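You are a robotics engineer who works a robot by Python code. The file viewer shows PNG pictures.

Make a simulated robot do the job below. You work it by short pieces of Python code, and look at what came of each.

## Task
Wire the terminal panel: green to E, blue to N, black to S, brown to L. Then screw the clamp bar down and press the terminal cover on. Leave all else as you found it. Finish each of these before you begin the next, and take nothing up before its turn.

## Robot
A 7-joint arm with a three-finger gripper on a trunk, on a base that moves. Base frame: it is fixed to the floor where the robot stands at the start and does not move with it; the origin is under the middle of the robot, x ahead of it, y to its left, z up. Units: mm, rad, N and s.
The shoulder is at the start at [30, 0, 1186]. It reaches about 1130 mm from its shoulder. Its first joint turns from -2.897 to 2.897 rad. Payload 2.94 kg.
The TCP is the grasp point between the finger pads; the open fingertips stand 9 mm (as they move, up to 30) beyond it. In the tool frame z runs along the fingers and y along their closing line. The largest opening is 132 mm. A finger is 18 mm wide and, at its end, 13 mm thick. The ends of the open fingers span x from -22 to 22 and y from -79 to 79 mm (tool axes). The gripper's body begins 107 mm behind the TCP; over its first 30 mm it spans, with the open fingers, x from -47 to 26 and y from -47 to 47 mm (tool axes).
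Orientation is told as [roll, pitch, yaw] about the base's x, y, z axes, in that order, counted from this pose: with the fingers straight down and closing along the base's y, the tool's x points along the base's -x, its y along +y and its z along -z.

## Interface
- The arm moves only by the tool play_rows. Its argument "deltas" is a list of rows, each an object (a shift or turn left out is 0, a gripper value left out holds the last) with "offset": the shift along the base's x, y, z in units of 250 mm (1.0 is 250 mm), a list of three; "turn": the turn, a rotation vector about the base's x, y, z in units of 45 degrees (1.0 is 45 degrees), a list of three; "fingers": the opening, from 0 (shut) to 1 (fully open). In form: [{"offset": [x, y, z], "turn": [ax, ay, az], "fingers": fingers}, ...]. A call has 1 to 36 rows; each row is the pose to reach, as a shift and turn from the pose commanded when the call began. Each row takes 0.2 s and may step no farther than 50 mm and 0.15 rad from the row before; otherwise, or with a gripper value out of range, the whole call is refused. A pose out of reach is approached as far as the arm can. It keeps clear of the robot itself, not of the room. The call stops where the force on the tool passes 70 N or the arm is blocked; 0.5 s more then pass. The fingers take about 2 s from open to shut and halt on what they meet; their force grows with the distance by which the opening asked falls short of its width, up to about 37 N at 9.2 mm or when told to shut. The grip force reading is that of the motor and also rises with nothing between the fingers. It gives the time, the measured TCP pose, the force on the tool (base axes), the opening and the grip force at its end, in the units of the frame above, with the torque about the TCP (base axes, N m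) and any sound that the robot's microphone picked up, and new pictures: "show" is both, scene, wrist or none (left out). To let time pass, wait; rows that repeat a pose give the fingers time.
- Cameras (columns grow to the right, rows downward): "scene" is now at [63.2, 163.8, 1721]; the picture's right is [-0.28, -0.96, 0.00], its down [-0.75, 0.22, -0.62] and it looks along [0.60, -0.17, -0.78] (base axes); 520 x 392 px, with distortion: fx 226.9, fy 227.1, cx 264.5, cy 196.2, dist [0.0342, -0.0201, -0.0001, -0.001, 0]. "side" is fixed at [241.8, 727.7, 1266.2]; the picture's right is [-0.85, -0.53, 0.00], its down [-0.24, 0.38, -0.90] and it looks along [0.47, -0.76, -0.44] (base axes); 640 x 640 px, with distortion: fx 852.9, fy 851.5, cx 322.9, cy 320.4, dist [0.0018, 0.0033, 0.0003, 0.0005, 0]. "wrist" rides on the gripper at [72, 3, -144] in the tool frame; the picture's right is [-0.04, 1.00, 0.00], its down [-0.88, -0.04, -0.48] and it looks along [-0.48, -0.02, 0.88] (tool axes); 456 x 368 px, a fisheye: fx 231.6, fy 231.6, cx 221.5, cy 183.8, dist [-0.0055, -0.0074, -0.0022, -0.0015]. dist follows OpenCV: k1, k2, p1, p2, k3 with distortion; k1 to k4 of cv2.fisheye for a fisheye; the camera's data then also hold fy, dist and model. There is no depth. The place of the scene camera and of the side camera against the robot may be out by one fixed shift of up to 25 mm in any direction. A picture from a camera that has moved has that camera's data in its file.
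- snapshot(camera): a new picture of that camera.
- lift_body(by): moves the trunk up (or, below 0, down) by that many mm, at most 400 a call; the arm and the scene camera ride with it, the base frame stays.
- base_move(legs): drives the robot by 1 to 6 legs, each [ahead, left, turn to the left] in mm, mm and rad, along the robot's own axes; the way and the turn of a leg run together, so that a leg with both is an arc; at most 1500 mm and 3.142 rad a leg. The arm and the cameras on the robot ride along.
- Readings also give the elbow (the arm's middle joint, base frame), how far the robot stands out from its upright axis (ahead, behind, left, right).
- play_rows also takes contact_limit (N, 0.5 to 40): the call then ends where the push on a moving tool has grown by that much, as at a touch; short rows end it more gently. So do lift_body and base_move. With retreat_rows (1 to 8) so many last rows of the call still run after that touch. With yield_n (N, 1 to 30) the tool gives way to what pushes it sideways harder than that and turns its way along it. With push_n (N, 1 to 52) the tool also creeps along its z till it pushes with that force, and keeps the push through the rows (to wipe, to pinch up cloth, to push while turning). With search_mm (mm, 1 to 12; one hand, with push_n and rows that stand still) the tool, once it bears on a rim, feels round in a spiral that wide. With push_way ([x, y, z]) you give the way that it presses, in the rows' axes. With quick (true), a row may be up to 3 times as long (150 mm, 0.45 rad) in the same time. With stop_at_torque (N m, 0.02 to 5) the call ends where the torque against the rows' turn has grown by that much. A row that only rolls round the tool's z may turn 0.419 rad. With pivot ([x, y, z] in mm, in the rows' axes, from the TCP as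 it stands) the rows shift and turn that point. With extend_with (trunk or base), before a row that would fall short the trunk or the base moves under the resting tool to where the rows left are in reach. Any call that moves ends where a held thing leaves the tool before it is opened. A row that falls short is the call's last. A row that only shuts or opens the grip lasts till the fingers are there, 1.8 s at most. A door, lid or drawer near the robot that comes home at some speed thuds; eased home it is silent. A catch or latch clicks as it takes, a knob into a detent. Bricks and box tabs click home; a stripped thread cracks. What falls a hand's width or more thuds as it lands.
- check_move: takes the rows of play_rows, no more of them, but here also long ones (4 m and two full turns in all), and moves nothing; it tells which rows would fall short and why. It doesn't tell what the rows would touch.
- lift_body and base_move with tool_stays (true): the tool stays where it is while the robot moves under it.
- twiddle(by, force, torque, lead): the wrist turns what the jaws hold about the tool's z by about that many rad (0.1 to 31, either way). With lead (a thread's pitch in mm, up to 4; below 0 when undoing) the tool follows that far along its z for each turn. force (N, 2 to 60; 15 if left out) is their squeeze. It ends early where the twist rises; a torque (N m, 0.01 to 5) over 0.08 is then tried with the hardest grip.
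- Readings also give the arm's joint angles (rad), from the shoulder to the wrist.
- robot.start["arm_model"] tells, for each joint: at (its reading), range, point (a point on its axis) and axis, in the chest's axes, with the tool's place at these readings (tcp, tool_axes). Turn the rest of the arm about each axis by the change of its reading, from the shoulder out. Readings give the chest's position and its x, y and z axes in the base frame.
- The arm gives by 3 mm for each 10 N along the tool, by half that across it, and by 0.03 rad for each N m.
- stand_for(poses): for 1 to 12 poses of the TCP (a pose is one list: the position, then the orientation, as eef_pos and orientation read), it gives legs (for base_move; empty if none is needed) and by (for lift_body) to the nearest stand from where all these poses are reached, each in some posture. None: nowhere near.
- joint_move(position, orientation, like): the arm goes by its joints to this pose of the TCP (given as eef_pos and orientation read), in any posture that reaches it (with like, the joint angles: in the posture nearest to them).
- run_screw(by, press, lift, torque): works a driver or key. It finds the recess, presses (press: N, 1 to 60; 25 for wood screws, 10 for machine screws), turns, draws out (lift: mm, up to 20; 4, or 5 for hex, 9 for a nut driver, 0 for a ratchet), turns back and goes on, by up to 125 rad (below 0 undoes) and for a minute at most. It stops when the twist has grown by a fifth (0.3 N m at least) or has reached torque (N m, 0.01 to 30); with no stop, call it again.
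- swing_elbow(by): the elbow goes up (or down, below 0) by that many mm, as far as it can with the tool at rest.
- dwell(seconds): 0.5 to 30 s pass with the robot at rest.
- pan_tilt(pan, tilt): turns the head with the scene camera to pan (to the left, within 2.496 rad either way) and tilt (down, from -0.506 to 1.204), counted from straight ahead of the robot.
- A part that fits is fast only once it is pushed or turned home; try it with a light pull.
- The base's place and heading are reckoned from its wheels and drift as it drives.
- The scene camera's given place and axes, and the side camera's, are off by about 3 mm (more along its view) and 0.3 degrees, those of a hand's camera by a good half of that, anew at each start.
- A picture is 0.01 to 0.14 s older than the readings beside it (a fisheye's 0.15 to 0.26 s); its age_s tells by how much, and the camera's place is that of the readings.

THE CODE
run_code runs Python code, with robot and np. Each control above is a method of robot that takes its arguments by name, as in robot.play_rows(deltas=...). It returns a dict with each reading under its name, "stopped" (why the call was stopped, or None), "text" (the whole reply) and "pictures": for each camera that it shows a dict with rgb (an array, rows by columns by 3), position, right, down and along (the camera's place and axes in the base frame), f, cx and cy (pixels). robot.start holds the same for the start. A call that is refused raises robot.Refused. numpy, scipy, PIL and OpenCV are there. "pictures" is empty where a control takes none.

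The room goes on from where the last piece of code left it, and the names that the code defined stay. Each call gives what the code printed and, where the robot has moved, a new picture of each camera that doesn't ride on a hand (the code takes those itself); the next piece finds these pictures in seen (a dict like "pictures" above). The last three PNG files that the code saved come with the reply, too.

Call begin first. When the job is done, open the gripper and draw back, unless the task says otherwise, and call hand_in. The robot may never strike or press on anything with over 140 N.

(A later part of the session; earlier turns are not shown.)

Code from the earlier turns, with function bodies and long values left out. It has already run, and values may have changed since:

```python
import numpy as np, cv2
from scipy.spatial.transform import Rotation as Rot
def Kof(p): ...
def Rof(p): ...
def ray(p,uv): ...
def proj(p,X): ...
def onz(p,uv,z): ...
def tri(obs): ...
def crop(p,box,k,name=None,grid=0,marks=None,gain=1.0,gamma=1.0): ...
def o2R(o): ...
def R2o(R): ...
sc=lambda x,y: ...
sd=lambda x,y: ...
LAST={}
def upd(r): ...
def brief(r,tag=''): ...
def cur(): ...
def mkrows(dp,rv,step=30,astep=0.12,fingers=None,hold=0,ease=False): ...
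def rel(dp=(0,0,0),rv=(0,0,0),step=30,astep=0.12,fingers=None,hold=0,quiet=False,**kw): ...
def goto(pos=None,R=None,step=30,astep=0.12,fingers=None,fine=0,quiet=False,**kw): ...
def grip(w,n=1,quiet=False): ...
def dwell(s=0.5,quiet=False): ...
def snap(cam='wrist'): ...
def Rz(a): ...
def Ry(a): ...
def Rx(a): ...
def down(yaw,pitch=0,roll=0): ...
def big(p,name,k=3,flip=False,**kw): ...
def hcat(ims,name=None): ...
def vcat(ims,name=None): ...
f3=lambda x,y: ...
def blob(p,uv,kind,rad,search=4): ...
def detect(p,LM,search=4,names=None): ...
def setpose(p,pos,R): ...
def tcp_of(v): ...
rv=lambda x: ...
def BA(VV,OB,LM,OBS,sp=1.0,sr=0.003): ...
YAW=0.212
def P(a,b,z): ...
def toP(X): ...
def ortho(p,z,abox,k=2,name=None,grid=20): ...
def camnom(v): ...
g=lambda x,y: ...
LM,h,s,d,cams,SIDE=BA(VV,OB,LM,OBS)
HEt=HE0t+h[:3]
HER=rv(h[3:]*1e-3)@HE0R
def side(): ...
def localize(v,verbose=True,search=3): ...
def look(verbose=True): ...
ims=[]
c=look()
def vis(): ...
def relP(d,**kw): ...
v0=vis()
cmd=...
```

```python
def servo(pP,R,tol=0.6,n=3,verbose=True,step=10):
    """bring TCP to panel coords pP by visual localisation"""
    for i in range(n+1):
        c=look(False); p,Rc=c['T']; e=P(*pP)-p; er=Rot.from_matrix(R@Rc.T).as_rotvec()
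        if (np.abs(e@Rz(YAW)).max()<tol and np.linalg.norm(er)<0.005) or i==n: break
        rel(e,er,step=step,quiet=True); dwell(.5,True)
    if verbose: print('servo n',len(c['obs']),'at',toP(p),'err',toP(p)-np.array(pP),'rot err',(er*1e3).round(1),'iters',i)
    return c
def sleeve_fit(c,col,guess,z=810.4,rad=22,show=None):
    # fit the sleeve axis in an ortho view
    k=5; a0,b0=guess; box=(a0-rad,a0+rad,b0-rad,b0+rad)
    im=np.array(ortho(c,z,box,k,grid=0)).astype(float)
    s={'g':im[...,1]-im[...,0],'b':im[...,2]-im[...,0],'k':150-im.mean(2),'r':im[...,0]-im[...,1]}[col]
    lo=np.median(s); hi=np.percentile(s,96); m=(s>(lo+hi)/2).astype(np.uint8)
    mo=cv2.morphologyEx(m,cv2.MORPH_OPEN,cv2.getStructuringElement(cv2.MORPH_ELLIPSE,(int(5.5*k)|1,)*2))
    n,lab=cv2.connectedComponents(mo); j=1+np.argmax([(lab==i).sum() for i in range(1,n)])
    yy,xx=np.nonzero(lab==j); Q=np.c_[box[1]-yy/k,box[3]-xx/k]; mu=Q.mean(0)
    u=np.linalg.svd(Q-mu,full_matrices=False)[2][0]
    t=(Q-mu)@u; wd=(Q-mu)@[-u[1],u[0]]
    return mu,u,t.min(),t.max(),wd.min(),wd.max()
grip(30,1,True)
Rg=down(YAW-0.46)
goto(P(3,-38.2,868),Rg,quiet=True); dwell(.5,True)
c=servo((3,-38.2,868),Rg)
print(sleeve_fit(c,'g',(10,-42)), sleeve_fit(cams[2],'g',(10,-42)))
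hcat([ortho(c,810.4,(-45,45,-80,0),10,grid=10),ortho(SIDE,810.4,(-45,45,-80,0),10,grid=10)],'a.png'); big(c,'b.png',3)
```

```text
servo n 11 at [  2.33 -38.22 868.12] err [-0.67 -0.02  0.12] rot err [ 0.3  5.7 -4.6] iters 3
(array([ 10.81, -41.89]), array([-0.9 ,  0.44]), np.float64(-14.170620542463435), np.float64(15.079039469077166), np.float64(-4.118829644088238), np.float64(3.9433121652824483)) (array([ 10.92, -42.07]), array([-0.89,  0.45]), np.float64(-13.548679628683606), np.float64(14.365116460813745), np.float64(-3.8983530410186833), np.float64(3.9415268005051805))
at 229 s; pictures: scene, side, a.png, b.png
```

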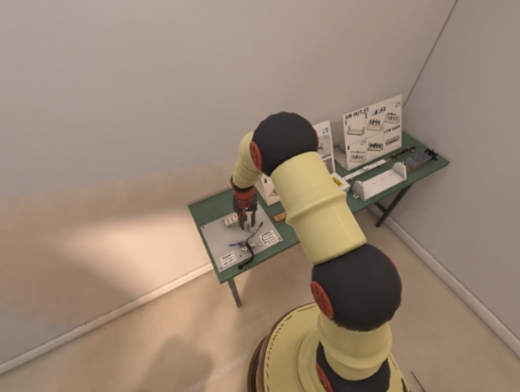

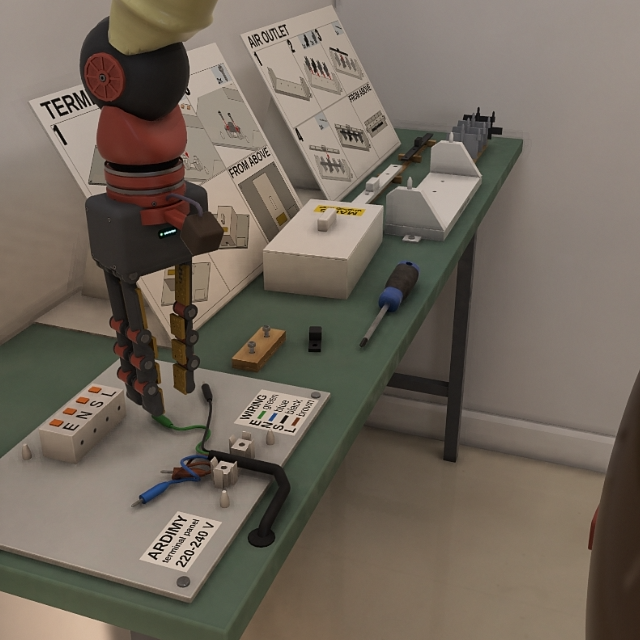

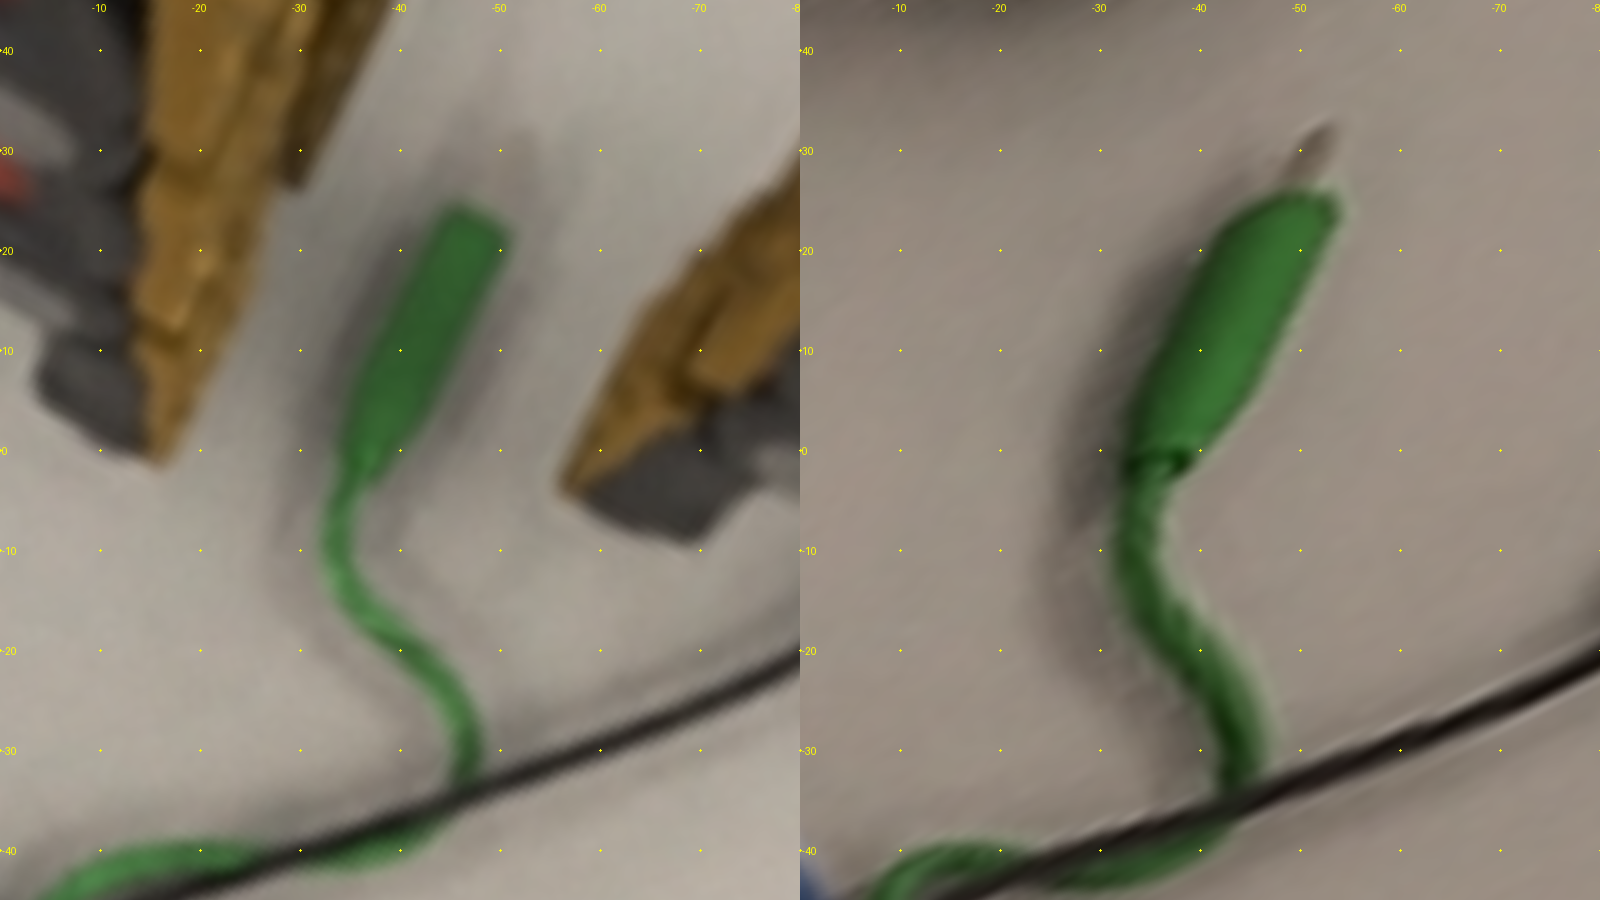

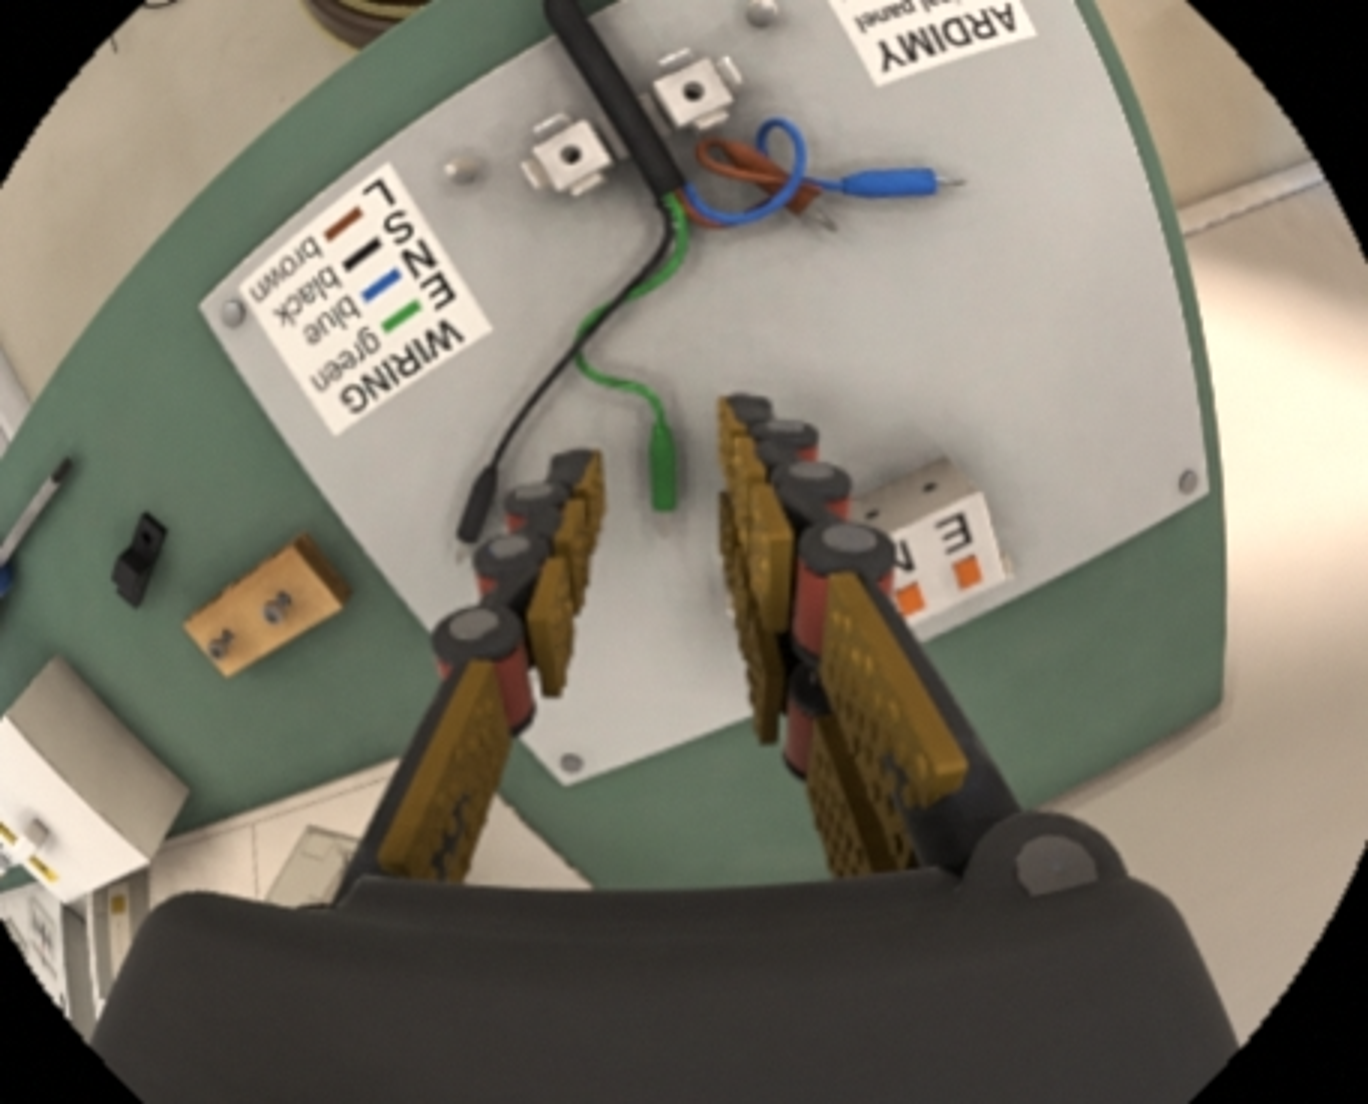

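```python
def toolcam(c): return setpose(c,HEt,HER)
tc=toolcam(c)
for uv in [(720,397),(601,451),(720,497)]: print(onz(tc,f3(*uv),28.3))
grip(18,1,True)
G=np.array([22.3,-47.8])-22*np.array([np.cos(-.46),np.sin(-.46)]); print(G)
relP([0,0,-25],step=8,quiet=True); dwell(.5,True)
c=servo((G[0],G[1],840),Rg)
relP([0,0,-4.5],step=1,contact_limit=3); dwell(.5)
c=look(); sv=side()
crop(c,(160,100,280,230),8,'a.png'); u=proj(sv,P(G[0],G[1],815)); crop(sv,(u[0]-60,u[1]-60,u[0]+60,u[1]+40),9,'b.png')
```

```text
[22.03 16.11 28.3 ]
[  8.73 -14.9   28.3 ]
[-5.64 15.81 28.3 ]
[  2.59 -38.03]
servo n 11 at [  3.11 -38.18 840.14] err [ 0.52 -0.14  0.14] rot err [ 1.2 -4.8  3.8] iters 3
 t 251.6 pos [716.8, 228.9, 834.9] ori [-0.003, 0.003, -0.25] F [0.4, 0.5, 0.9] T [0.07, 0.0, 0.01] w 17.5 gf 0.0 stop stopped in row 5: the force on the tool changed by as much as was asked; the commanded pose now lies on the row's line, as far along as the tool got ["joints allow a turn about the tool's z of: [2.618, -3.316]", "stopped in row 5: the force on the tool changed by as much as was asked; the commanded pose now lies on the row's line, as far along as the tool got"]
 t 252.2 pos [716.8, 228.9, 834.9] ori [-0.003, 0.003, -0.25] F [0.5, 0.5, 0.8] T [0.01, -0.03, -0.02] w 17.5 gf 0.1 stop None ['mean force: [0.33, -0.1, 1.02]']
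loc n 11 tcp(panel) [  3.14 -37.73 834.79] ori [  -2.2    4.1 -463.8] corr [-0.09 -0.58  1.35  0.5   0.66  0.26] vs read [-0.65 -0.56 -0.11]
at 255 s; pictures: scene, side, a.png, b.png
```

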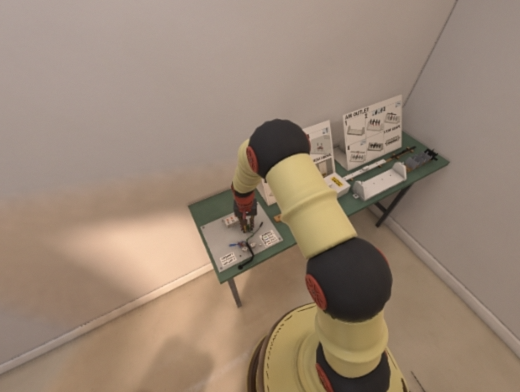

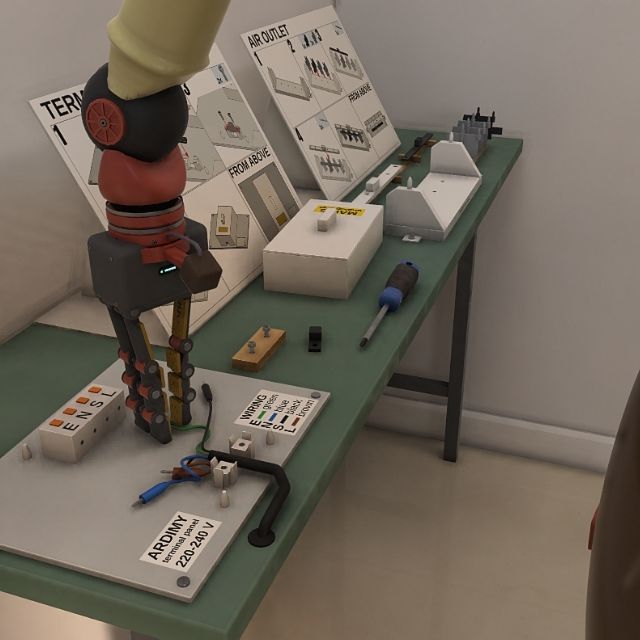

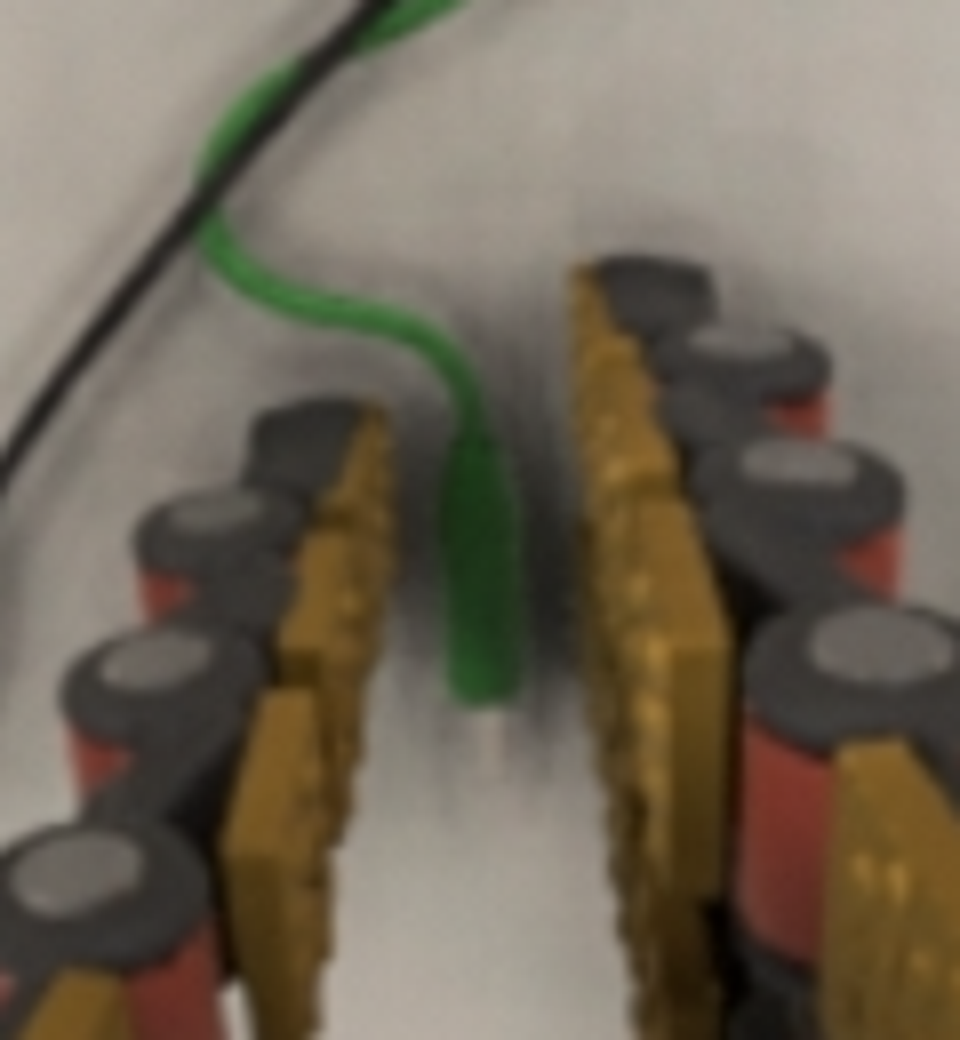

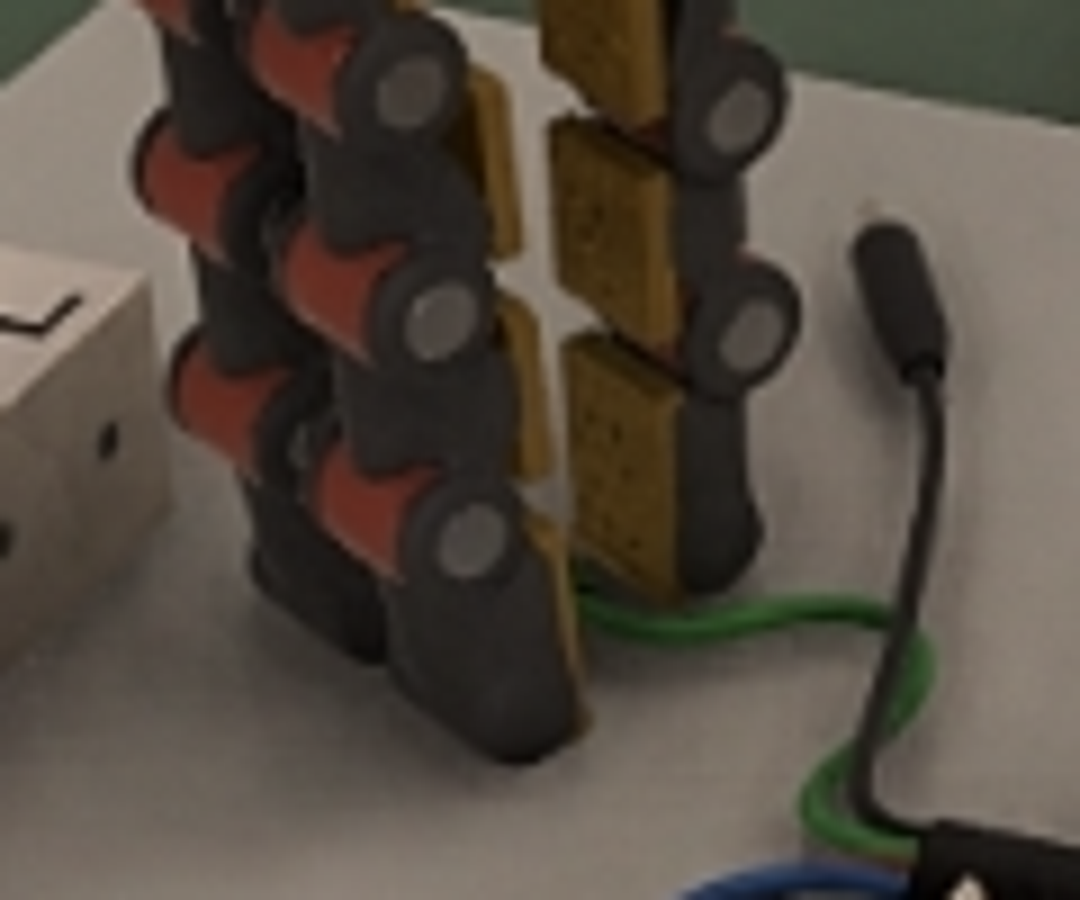

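```python
grip(0,1); dwell(.5)
c=look(); a1=crop(c,(170,100,270,230),8)
relP([0,0,12],step=3); dwell(.5)
c=look(); sv=side()
hcat([a1,crop(c,(170,100,270,230),8)],'a.png'); u=proj(sv,P(G[0],G[1],825)); crop(sv,(u[0]-60,u[1]-60,u[0]+60,u[1]+40),9,'b.png')
```

```text
t 259.4 pos [715.8, 228.8, 834.5] ori [-0.003, -0.002, -0.252] F [0.7, 0.5, -0.1] T [-0.01, 0.02, 0.01] w 8.6 gf 36.9 stop None ['mean force: [0.3, -0.18, 0.64]', "joints allow a turn about the tool's z of: [2.618, -3.316]"]
 t 260.0 pos [715.9, 228.7, 834.6] ori [-0.003, -0.002, -0.252] F [-0.3, -0.1, 0.4] T [0.01, 0.0, 0.05] w 8.6 gf 37.2 stop None ['mean force: [0.21, -0.54, -0.09]']
loc n 12 tcp(panel) [  2.83 -37.49 833.99] ori [  -3.7   -3.  -464.1] corr [-0.27  0.04  0.74  0.22  0.51 -0.92] vs read [-0.04 -0.31 -0.61]
 t 264.1 pos [715.9, 226.8, 846.4] ori [-0.003, -0.002, -0.25] F [0.7, 0.2, 0.5] T [0.02, 0.01, 0.01] w 8.6 gf 37.0 stop None ["joints allow a turn about the tool's z of: [2.618, -3.316]"]
 t 264.6 pos [716.0, 227.1, 846.4] ori [-0.003, -0.004, -0.252] F [0.6, 0.5, -0.1] T [0.0, 0.01, -0.01] w 8.6 gf 36.8 stop None ['mean force: [0.02, -0.05, -0.15]']
loc n 12 tcp(panel) [  3.14 -39.43 845.87] ori [  -3.8   -4.2 -464.2] corr [-0.21  0.1   0.44  0.06  0.53 -0.44] vs read [ 0.52 -0.66 -0.53]
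at 268 s; pictures: scene, side, a.png, b.png
```

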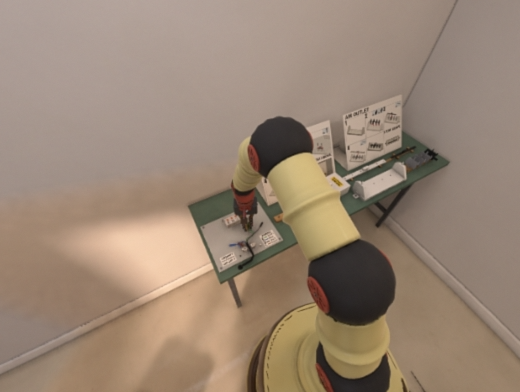

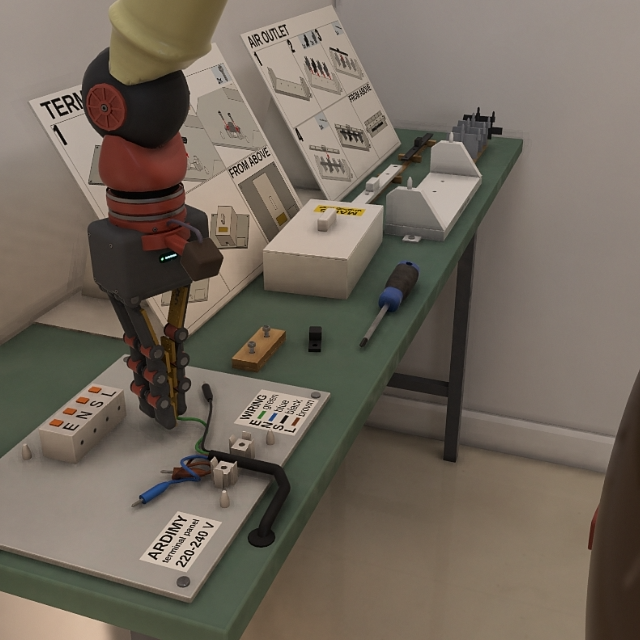

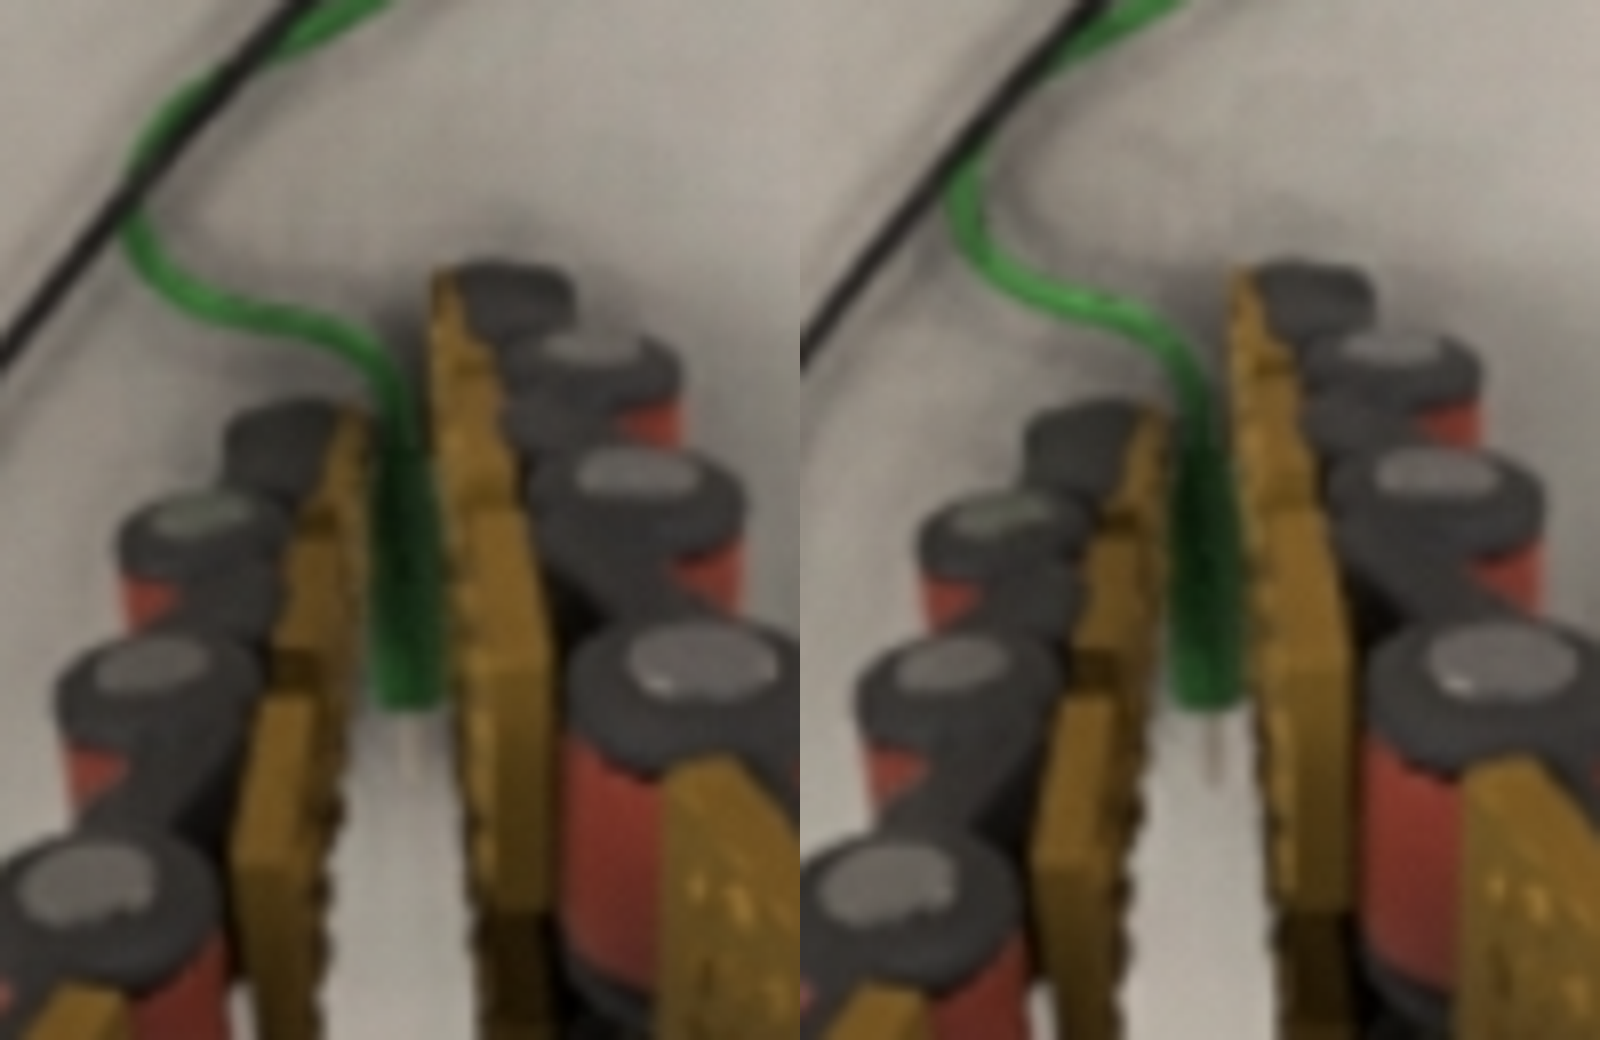

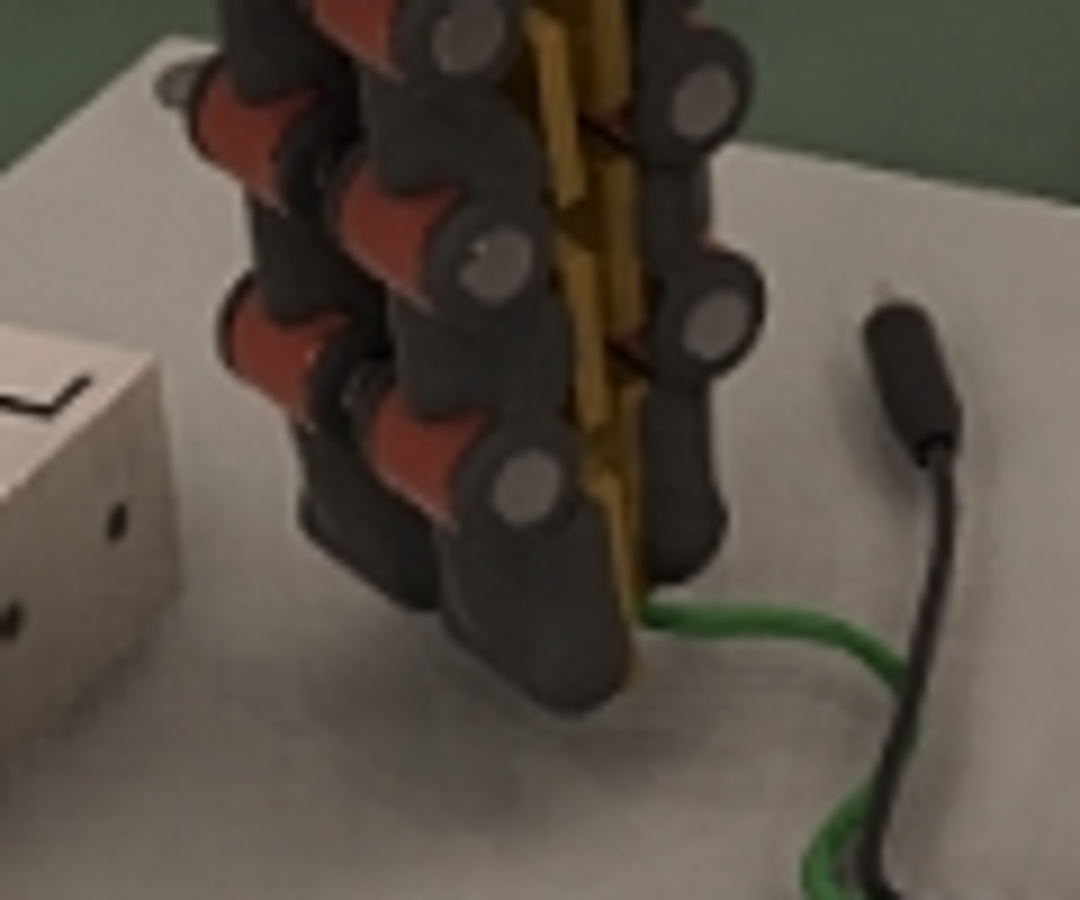

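```python
goto(P(5,22,850),down(YAW+0.45),step=8,astep=0.08); dwell(.5)
c=look(); sv=side(); p,R=c['T']
pts=[p+R@np.array([x,0.6,23.7]) for x in (-22,-32)]
u=proj(sv,pts[1]); print(proj(sv,pts),proj(c,pts))
hcat([crop(c,(200,170,240,215),20,grid=5,marks=proj(c,pts)),crop(sv,(u[0]-20,u[1]-25,u[0]+25,u[1]+20),20,grid=5,marks=proj(sv,pts))],'a.png'); big(c,'b.png',3)
```

```text
t 273.6 pos [705.5, 289.1, 849.9] ori [0.002, 0.004, 0.659] F [0.3, 0.3, -0.7] T [0.01, 0.03, 0.0] w 8.6 gf 36.6 stop None ["joints allow a turn about the tool's z of: [3.316, -2.618]"]
 t 274.1 pos [705.0, 289.4, 850.2] ori [0.0, 0.003, 0.665] F [-0.7, -0.8, -0.6] T [0.01, -0.01, 0.0] w 8.6 gf 37.1 stop None ['mean force: [0.29, -0.15, -0.11]']
loc n 9 tcp(panel) [  5.36  23.97 849.1 ] ori [ -0.    6.5 455.3] corr [-0.36 -0.43  1.74 -0.27  0.82  2.39] vs read [ 0.38 -0.48 -1.1 ]
[[102.74 447.47]
 [ 91.   448.24]] [[221.36 186.49]
 [221.85 196.92]]
at 277 s; pictures: scene, side, a.png, b.png
```

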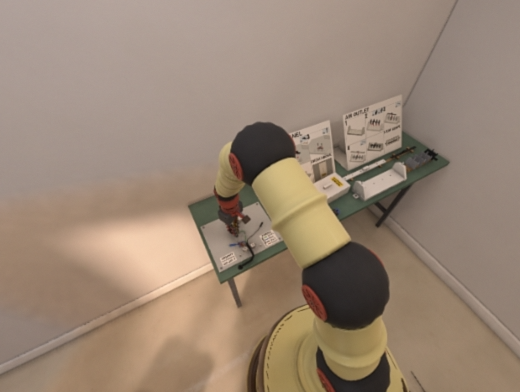

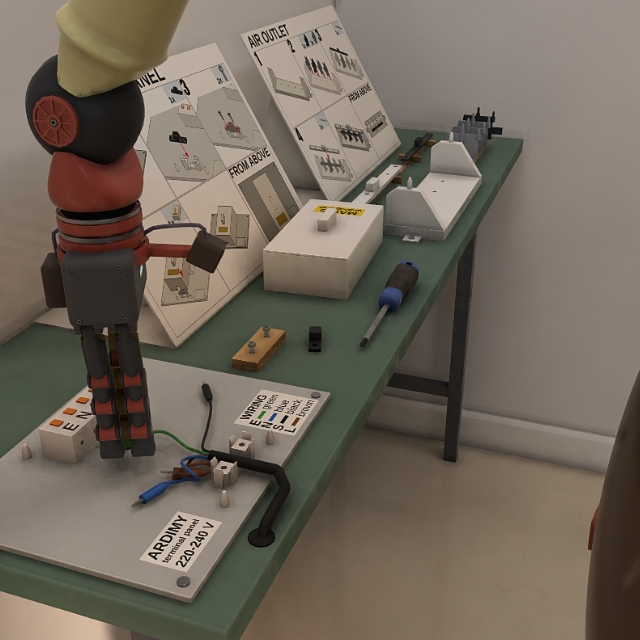

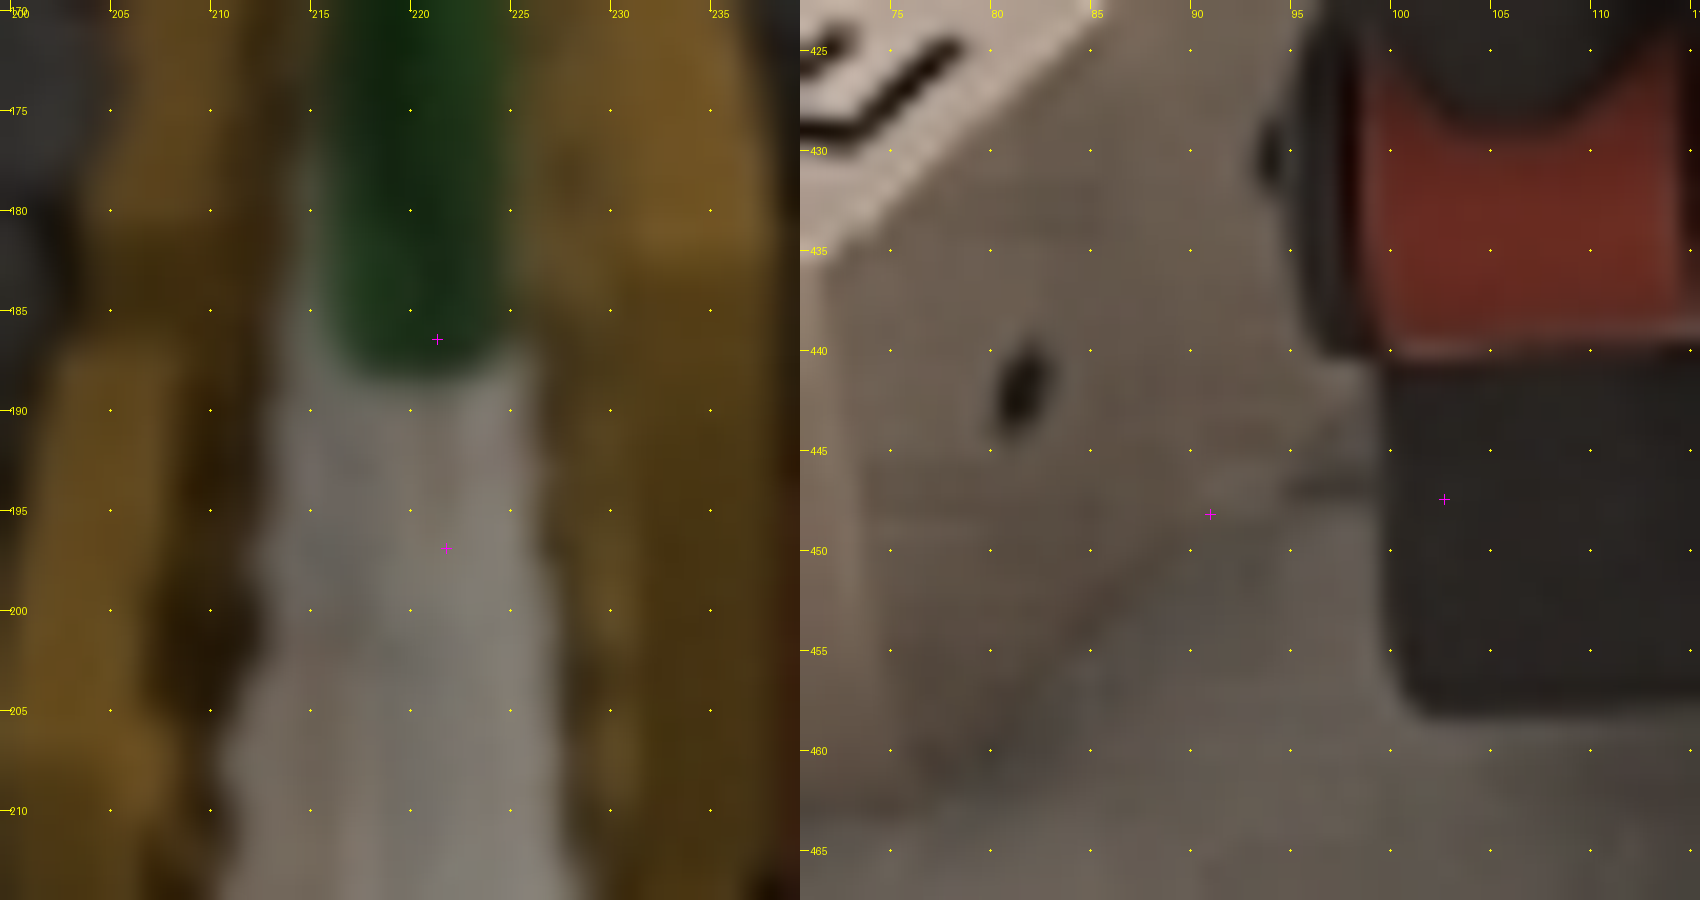

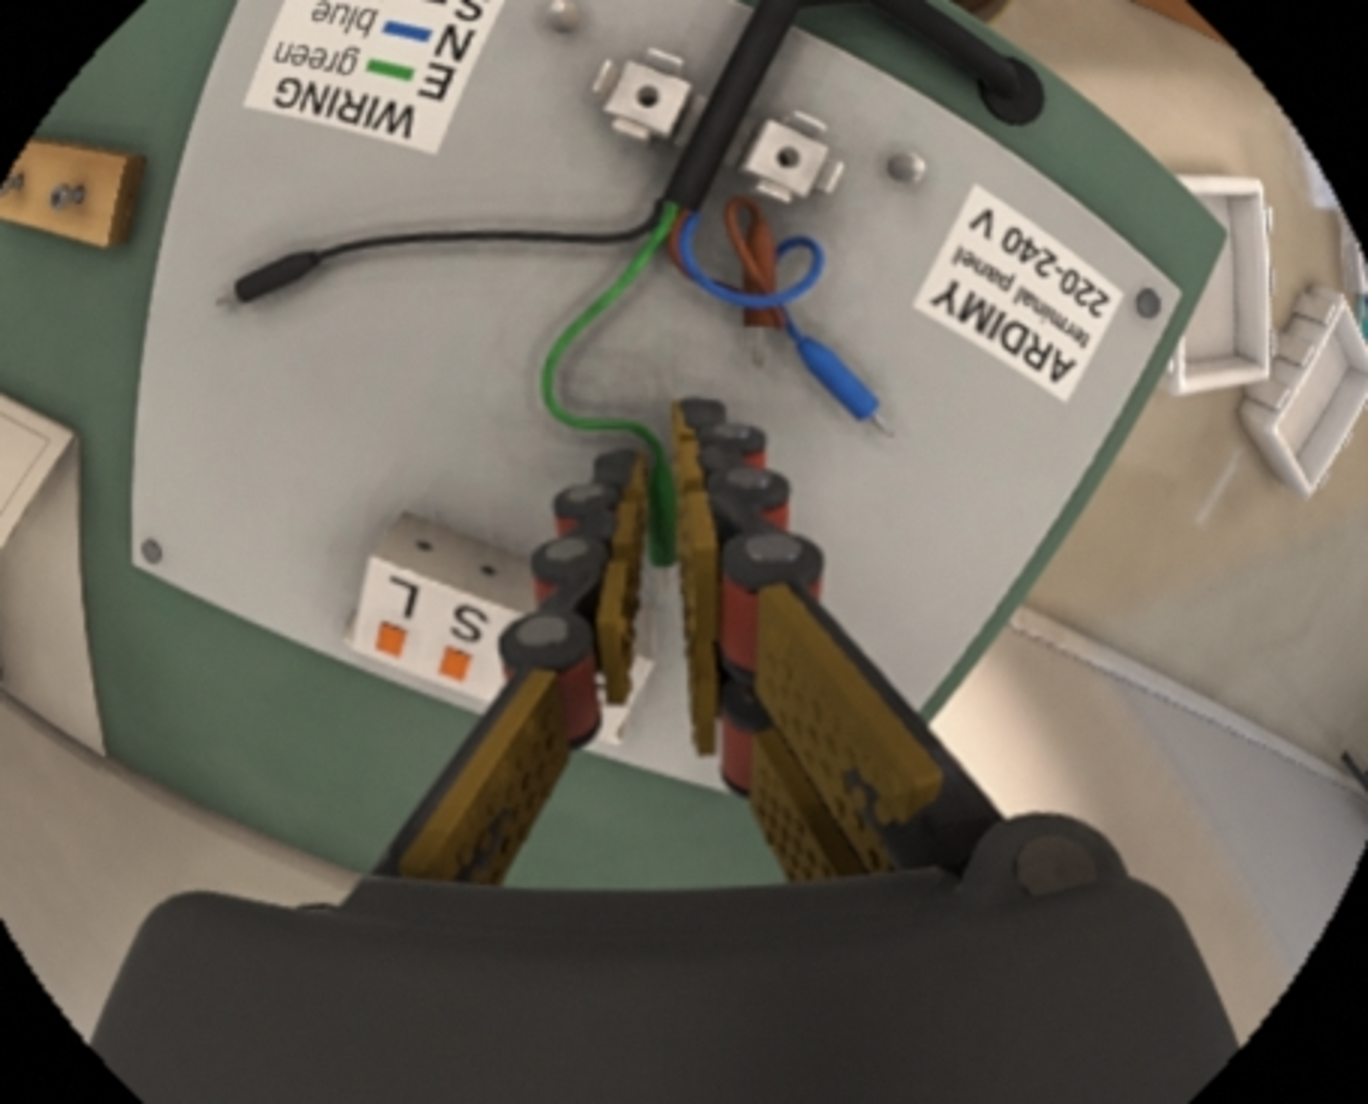

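```python
TIP=np.array([-32,0.0,23.5]); R_=down(YAW)
def tcp_for(tipP,R,TIP): return toP(P(*tipP)-R@TIP)
def tipnow(c,TIP): p,R=c['T']; return toP(p+R@TIP)
def showpin(c,TIP,hole,name='a.png'):
    sv=side(); p,R=c['T']
    pts=[p+R@(TIP+[x,0,0]) for x in (10,0)]+[LM[hole]]
    u=proj(sv,pts[1]); w=proj(c,pts[1])
    hcat([crop(c,(w[0]-20,w[1]-25,w[0]+20,w[1]+20),20,grid=5,marks=proj(c,pts),gain=1.3),crop(sv,(u[0]-20,u[1]-25,u[0]+25,u[1]+20),20,grid=5,marks=proj(sv,pts),gain=1.5)],name)
    print('tip',tipnow(c,TIP))
t=tcp_for((44,30,822.3),R_,TIP)
goto(P(*t),R_,step=6,astep=0.08,quiet=True); dwell(.5,True)
c=servo(t,R_,tol=0.45,n=4); showpin(c,TIP,'hE'); big(c,'b.png',3)
```

```text
servo n 11 at [ 12.08  30.71 845.87] err [0.08 0.71 0.07] rot err [ 1.4 -0.8  3.7] iters 4
tip [ 44.06  30.57 822.34]
at 302 s; pictures: scene, side, a.png, b.png
```

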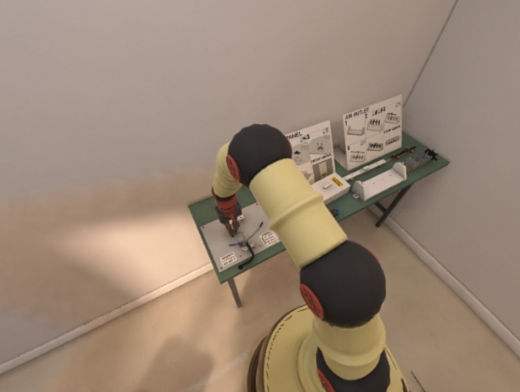

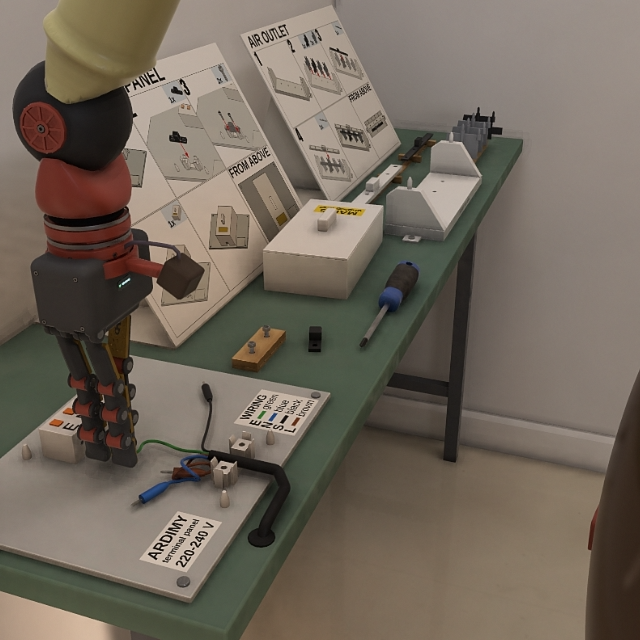

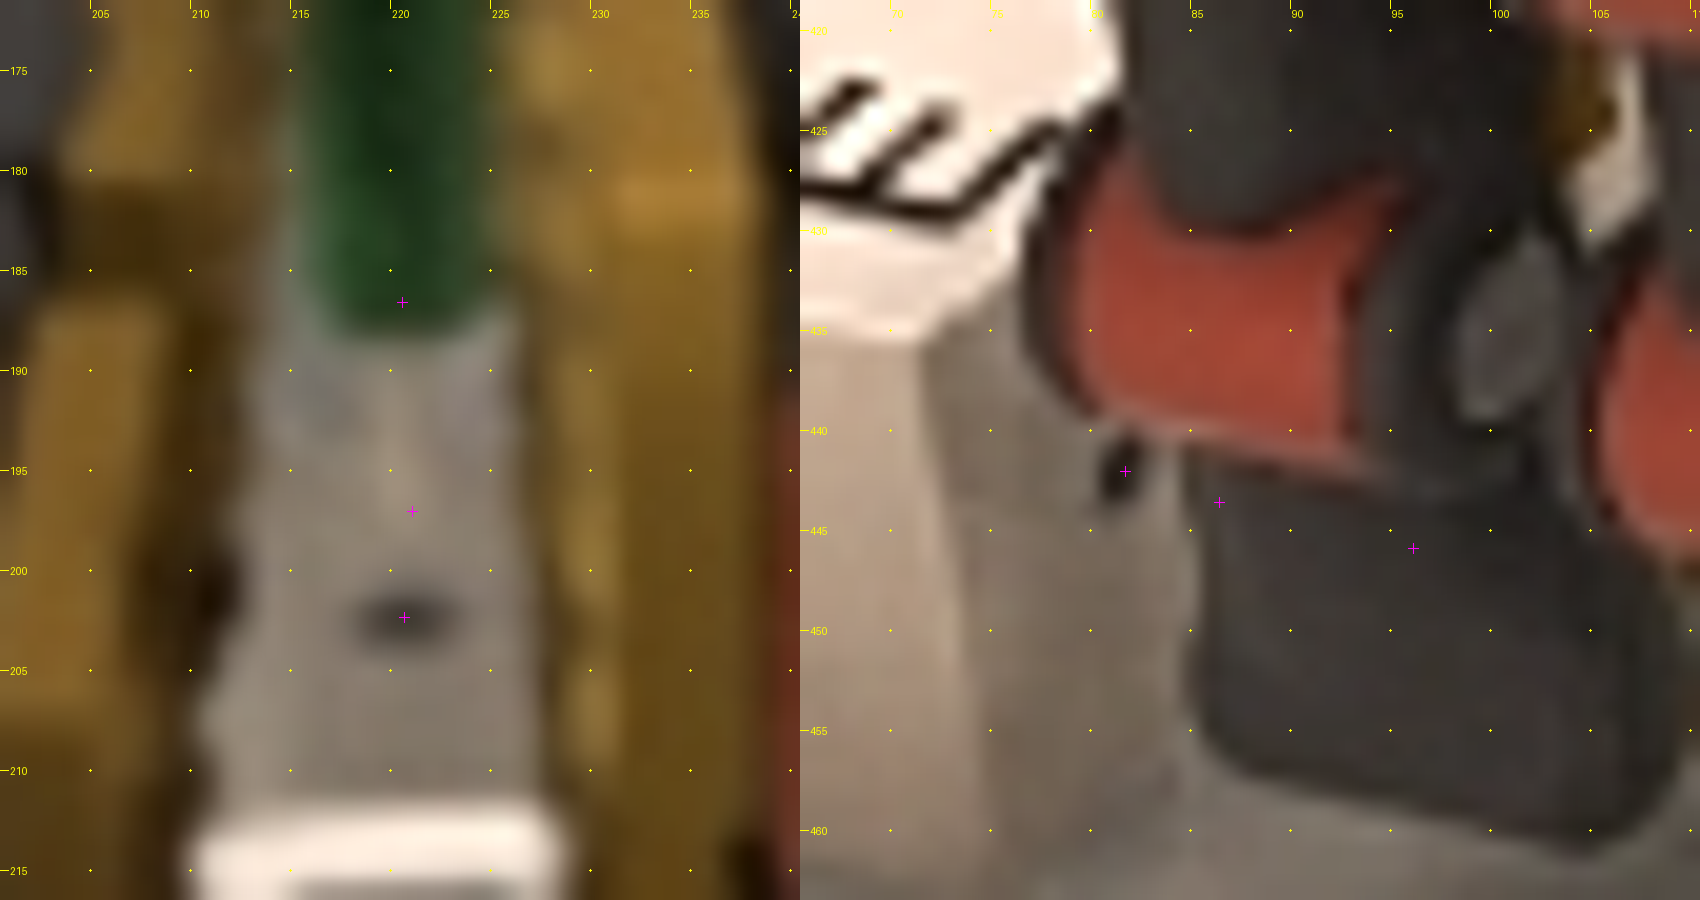

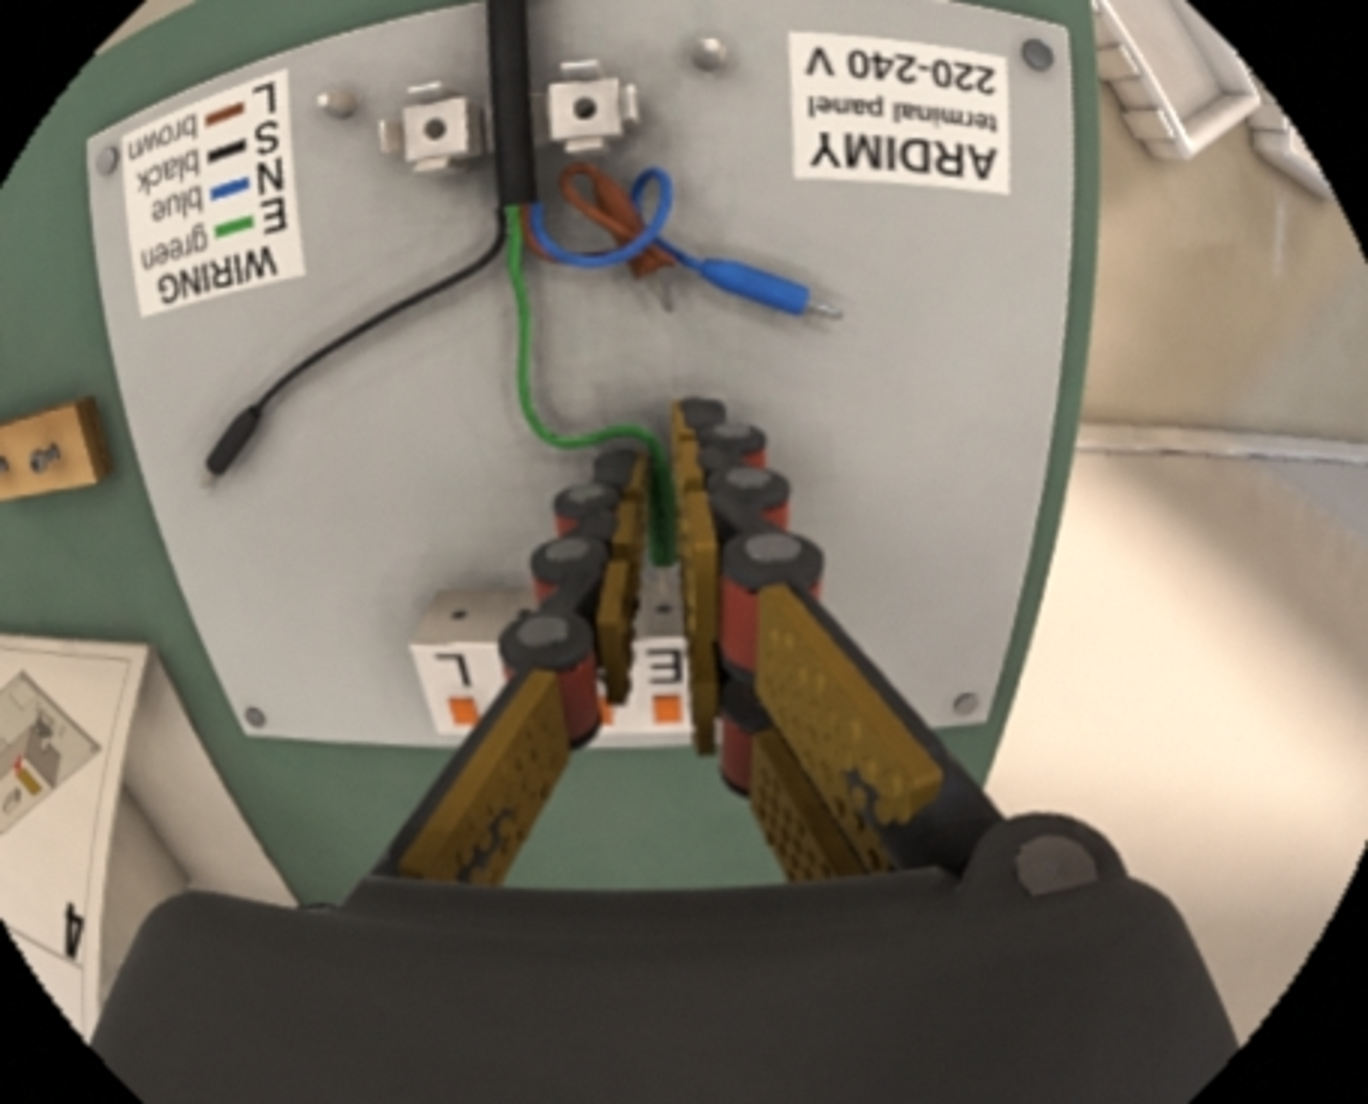

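```python
def Fm():
    r=dwell(0.5,True); return np.array(r['mean force'])@Rz(YAW)
def snd(r): return [l for l in r['text'].split('\n') if 'sound' in l.lower() or 'click' in l.lower() or 'heard' in l.lower()]
def creep(n,d=(1.5,0,0),fmax=6,TIPv=None,vis_=True):
    for i in range(n):
        r=relP(d,step=0.8,quiet=True); s_=snd(r); F=Fm(); s_+=snd(LAST)
        if vis_: c=look(False); tp=tipnow(c,TIP if TIPv is None else TIPv)
        else: p,R=cur(); tp=toP(p+R@(TIP if TIPv is None else TIPv)); c=None
        print('tip',tp,'F',F,'w',LAST['grip_width'],s_)
        if np.linalg.norm(F)>fmax or s_: break
    return c
c=creep(7,fmax=4); showpin(c,TIP,'hE')
```

```text
tip [ 45.97  29.78 822.19] F [-0.21 -0.17  0.2 ] w 8.6 []
tip [ 47.12  29.34 821.49] F [ 0.09 -0.18 -0.42] w 8.6 []
tip [ 48.92  29.64 822.06] F [-0.28  0.25  0.14] w 8.6 []
tip [ 50.81  30.19 821.53] F [-0.99  1.06  0.9 ] w 8.6 []
tip [ 51.48  30.2  821.54] F [-2.41 -0.98  2.32] w 8.6 []
tip [ 53.27  30.13 821.62] F [-2.39  1.45 -0.03] w 8.6 []
tip [ 54.16  30.05 821.57] F [-4.16 -0.2   0.18] w 8.6 []
tip [ 54.16  30.05 821.57]
at 334 s; pictures: scene, side, a.png
```

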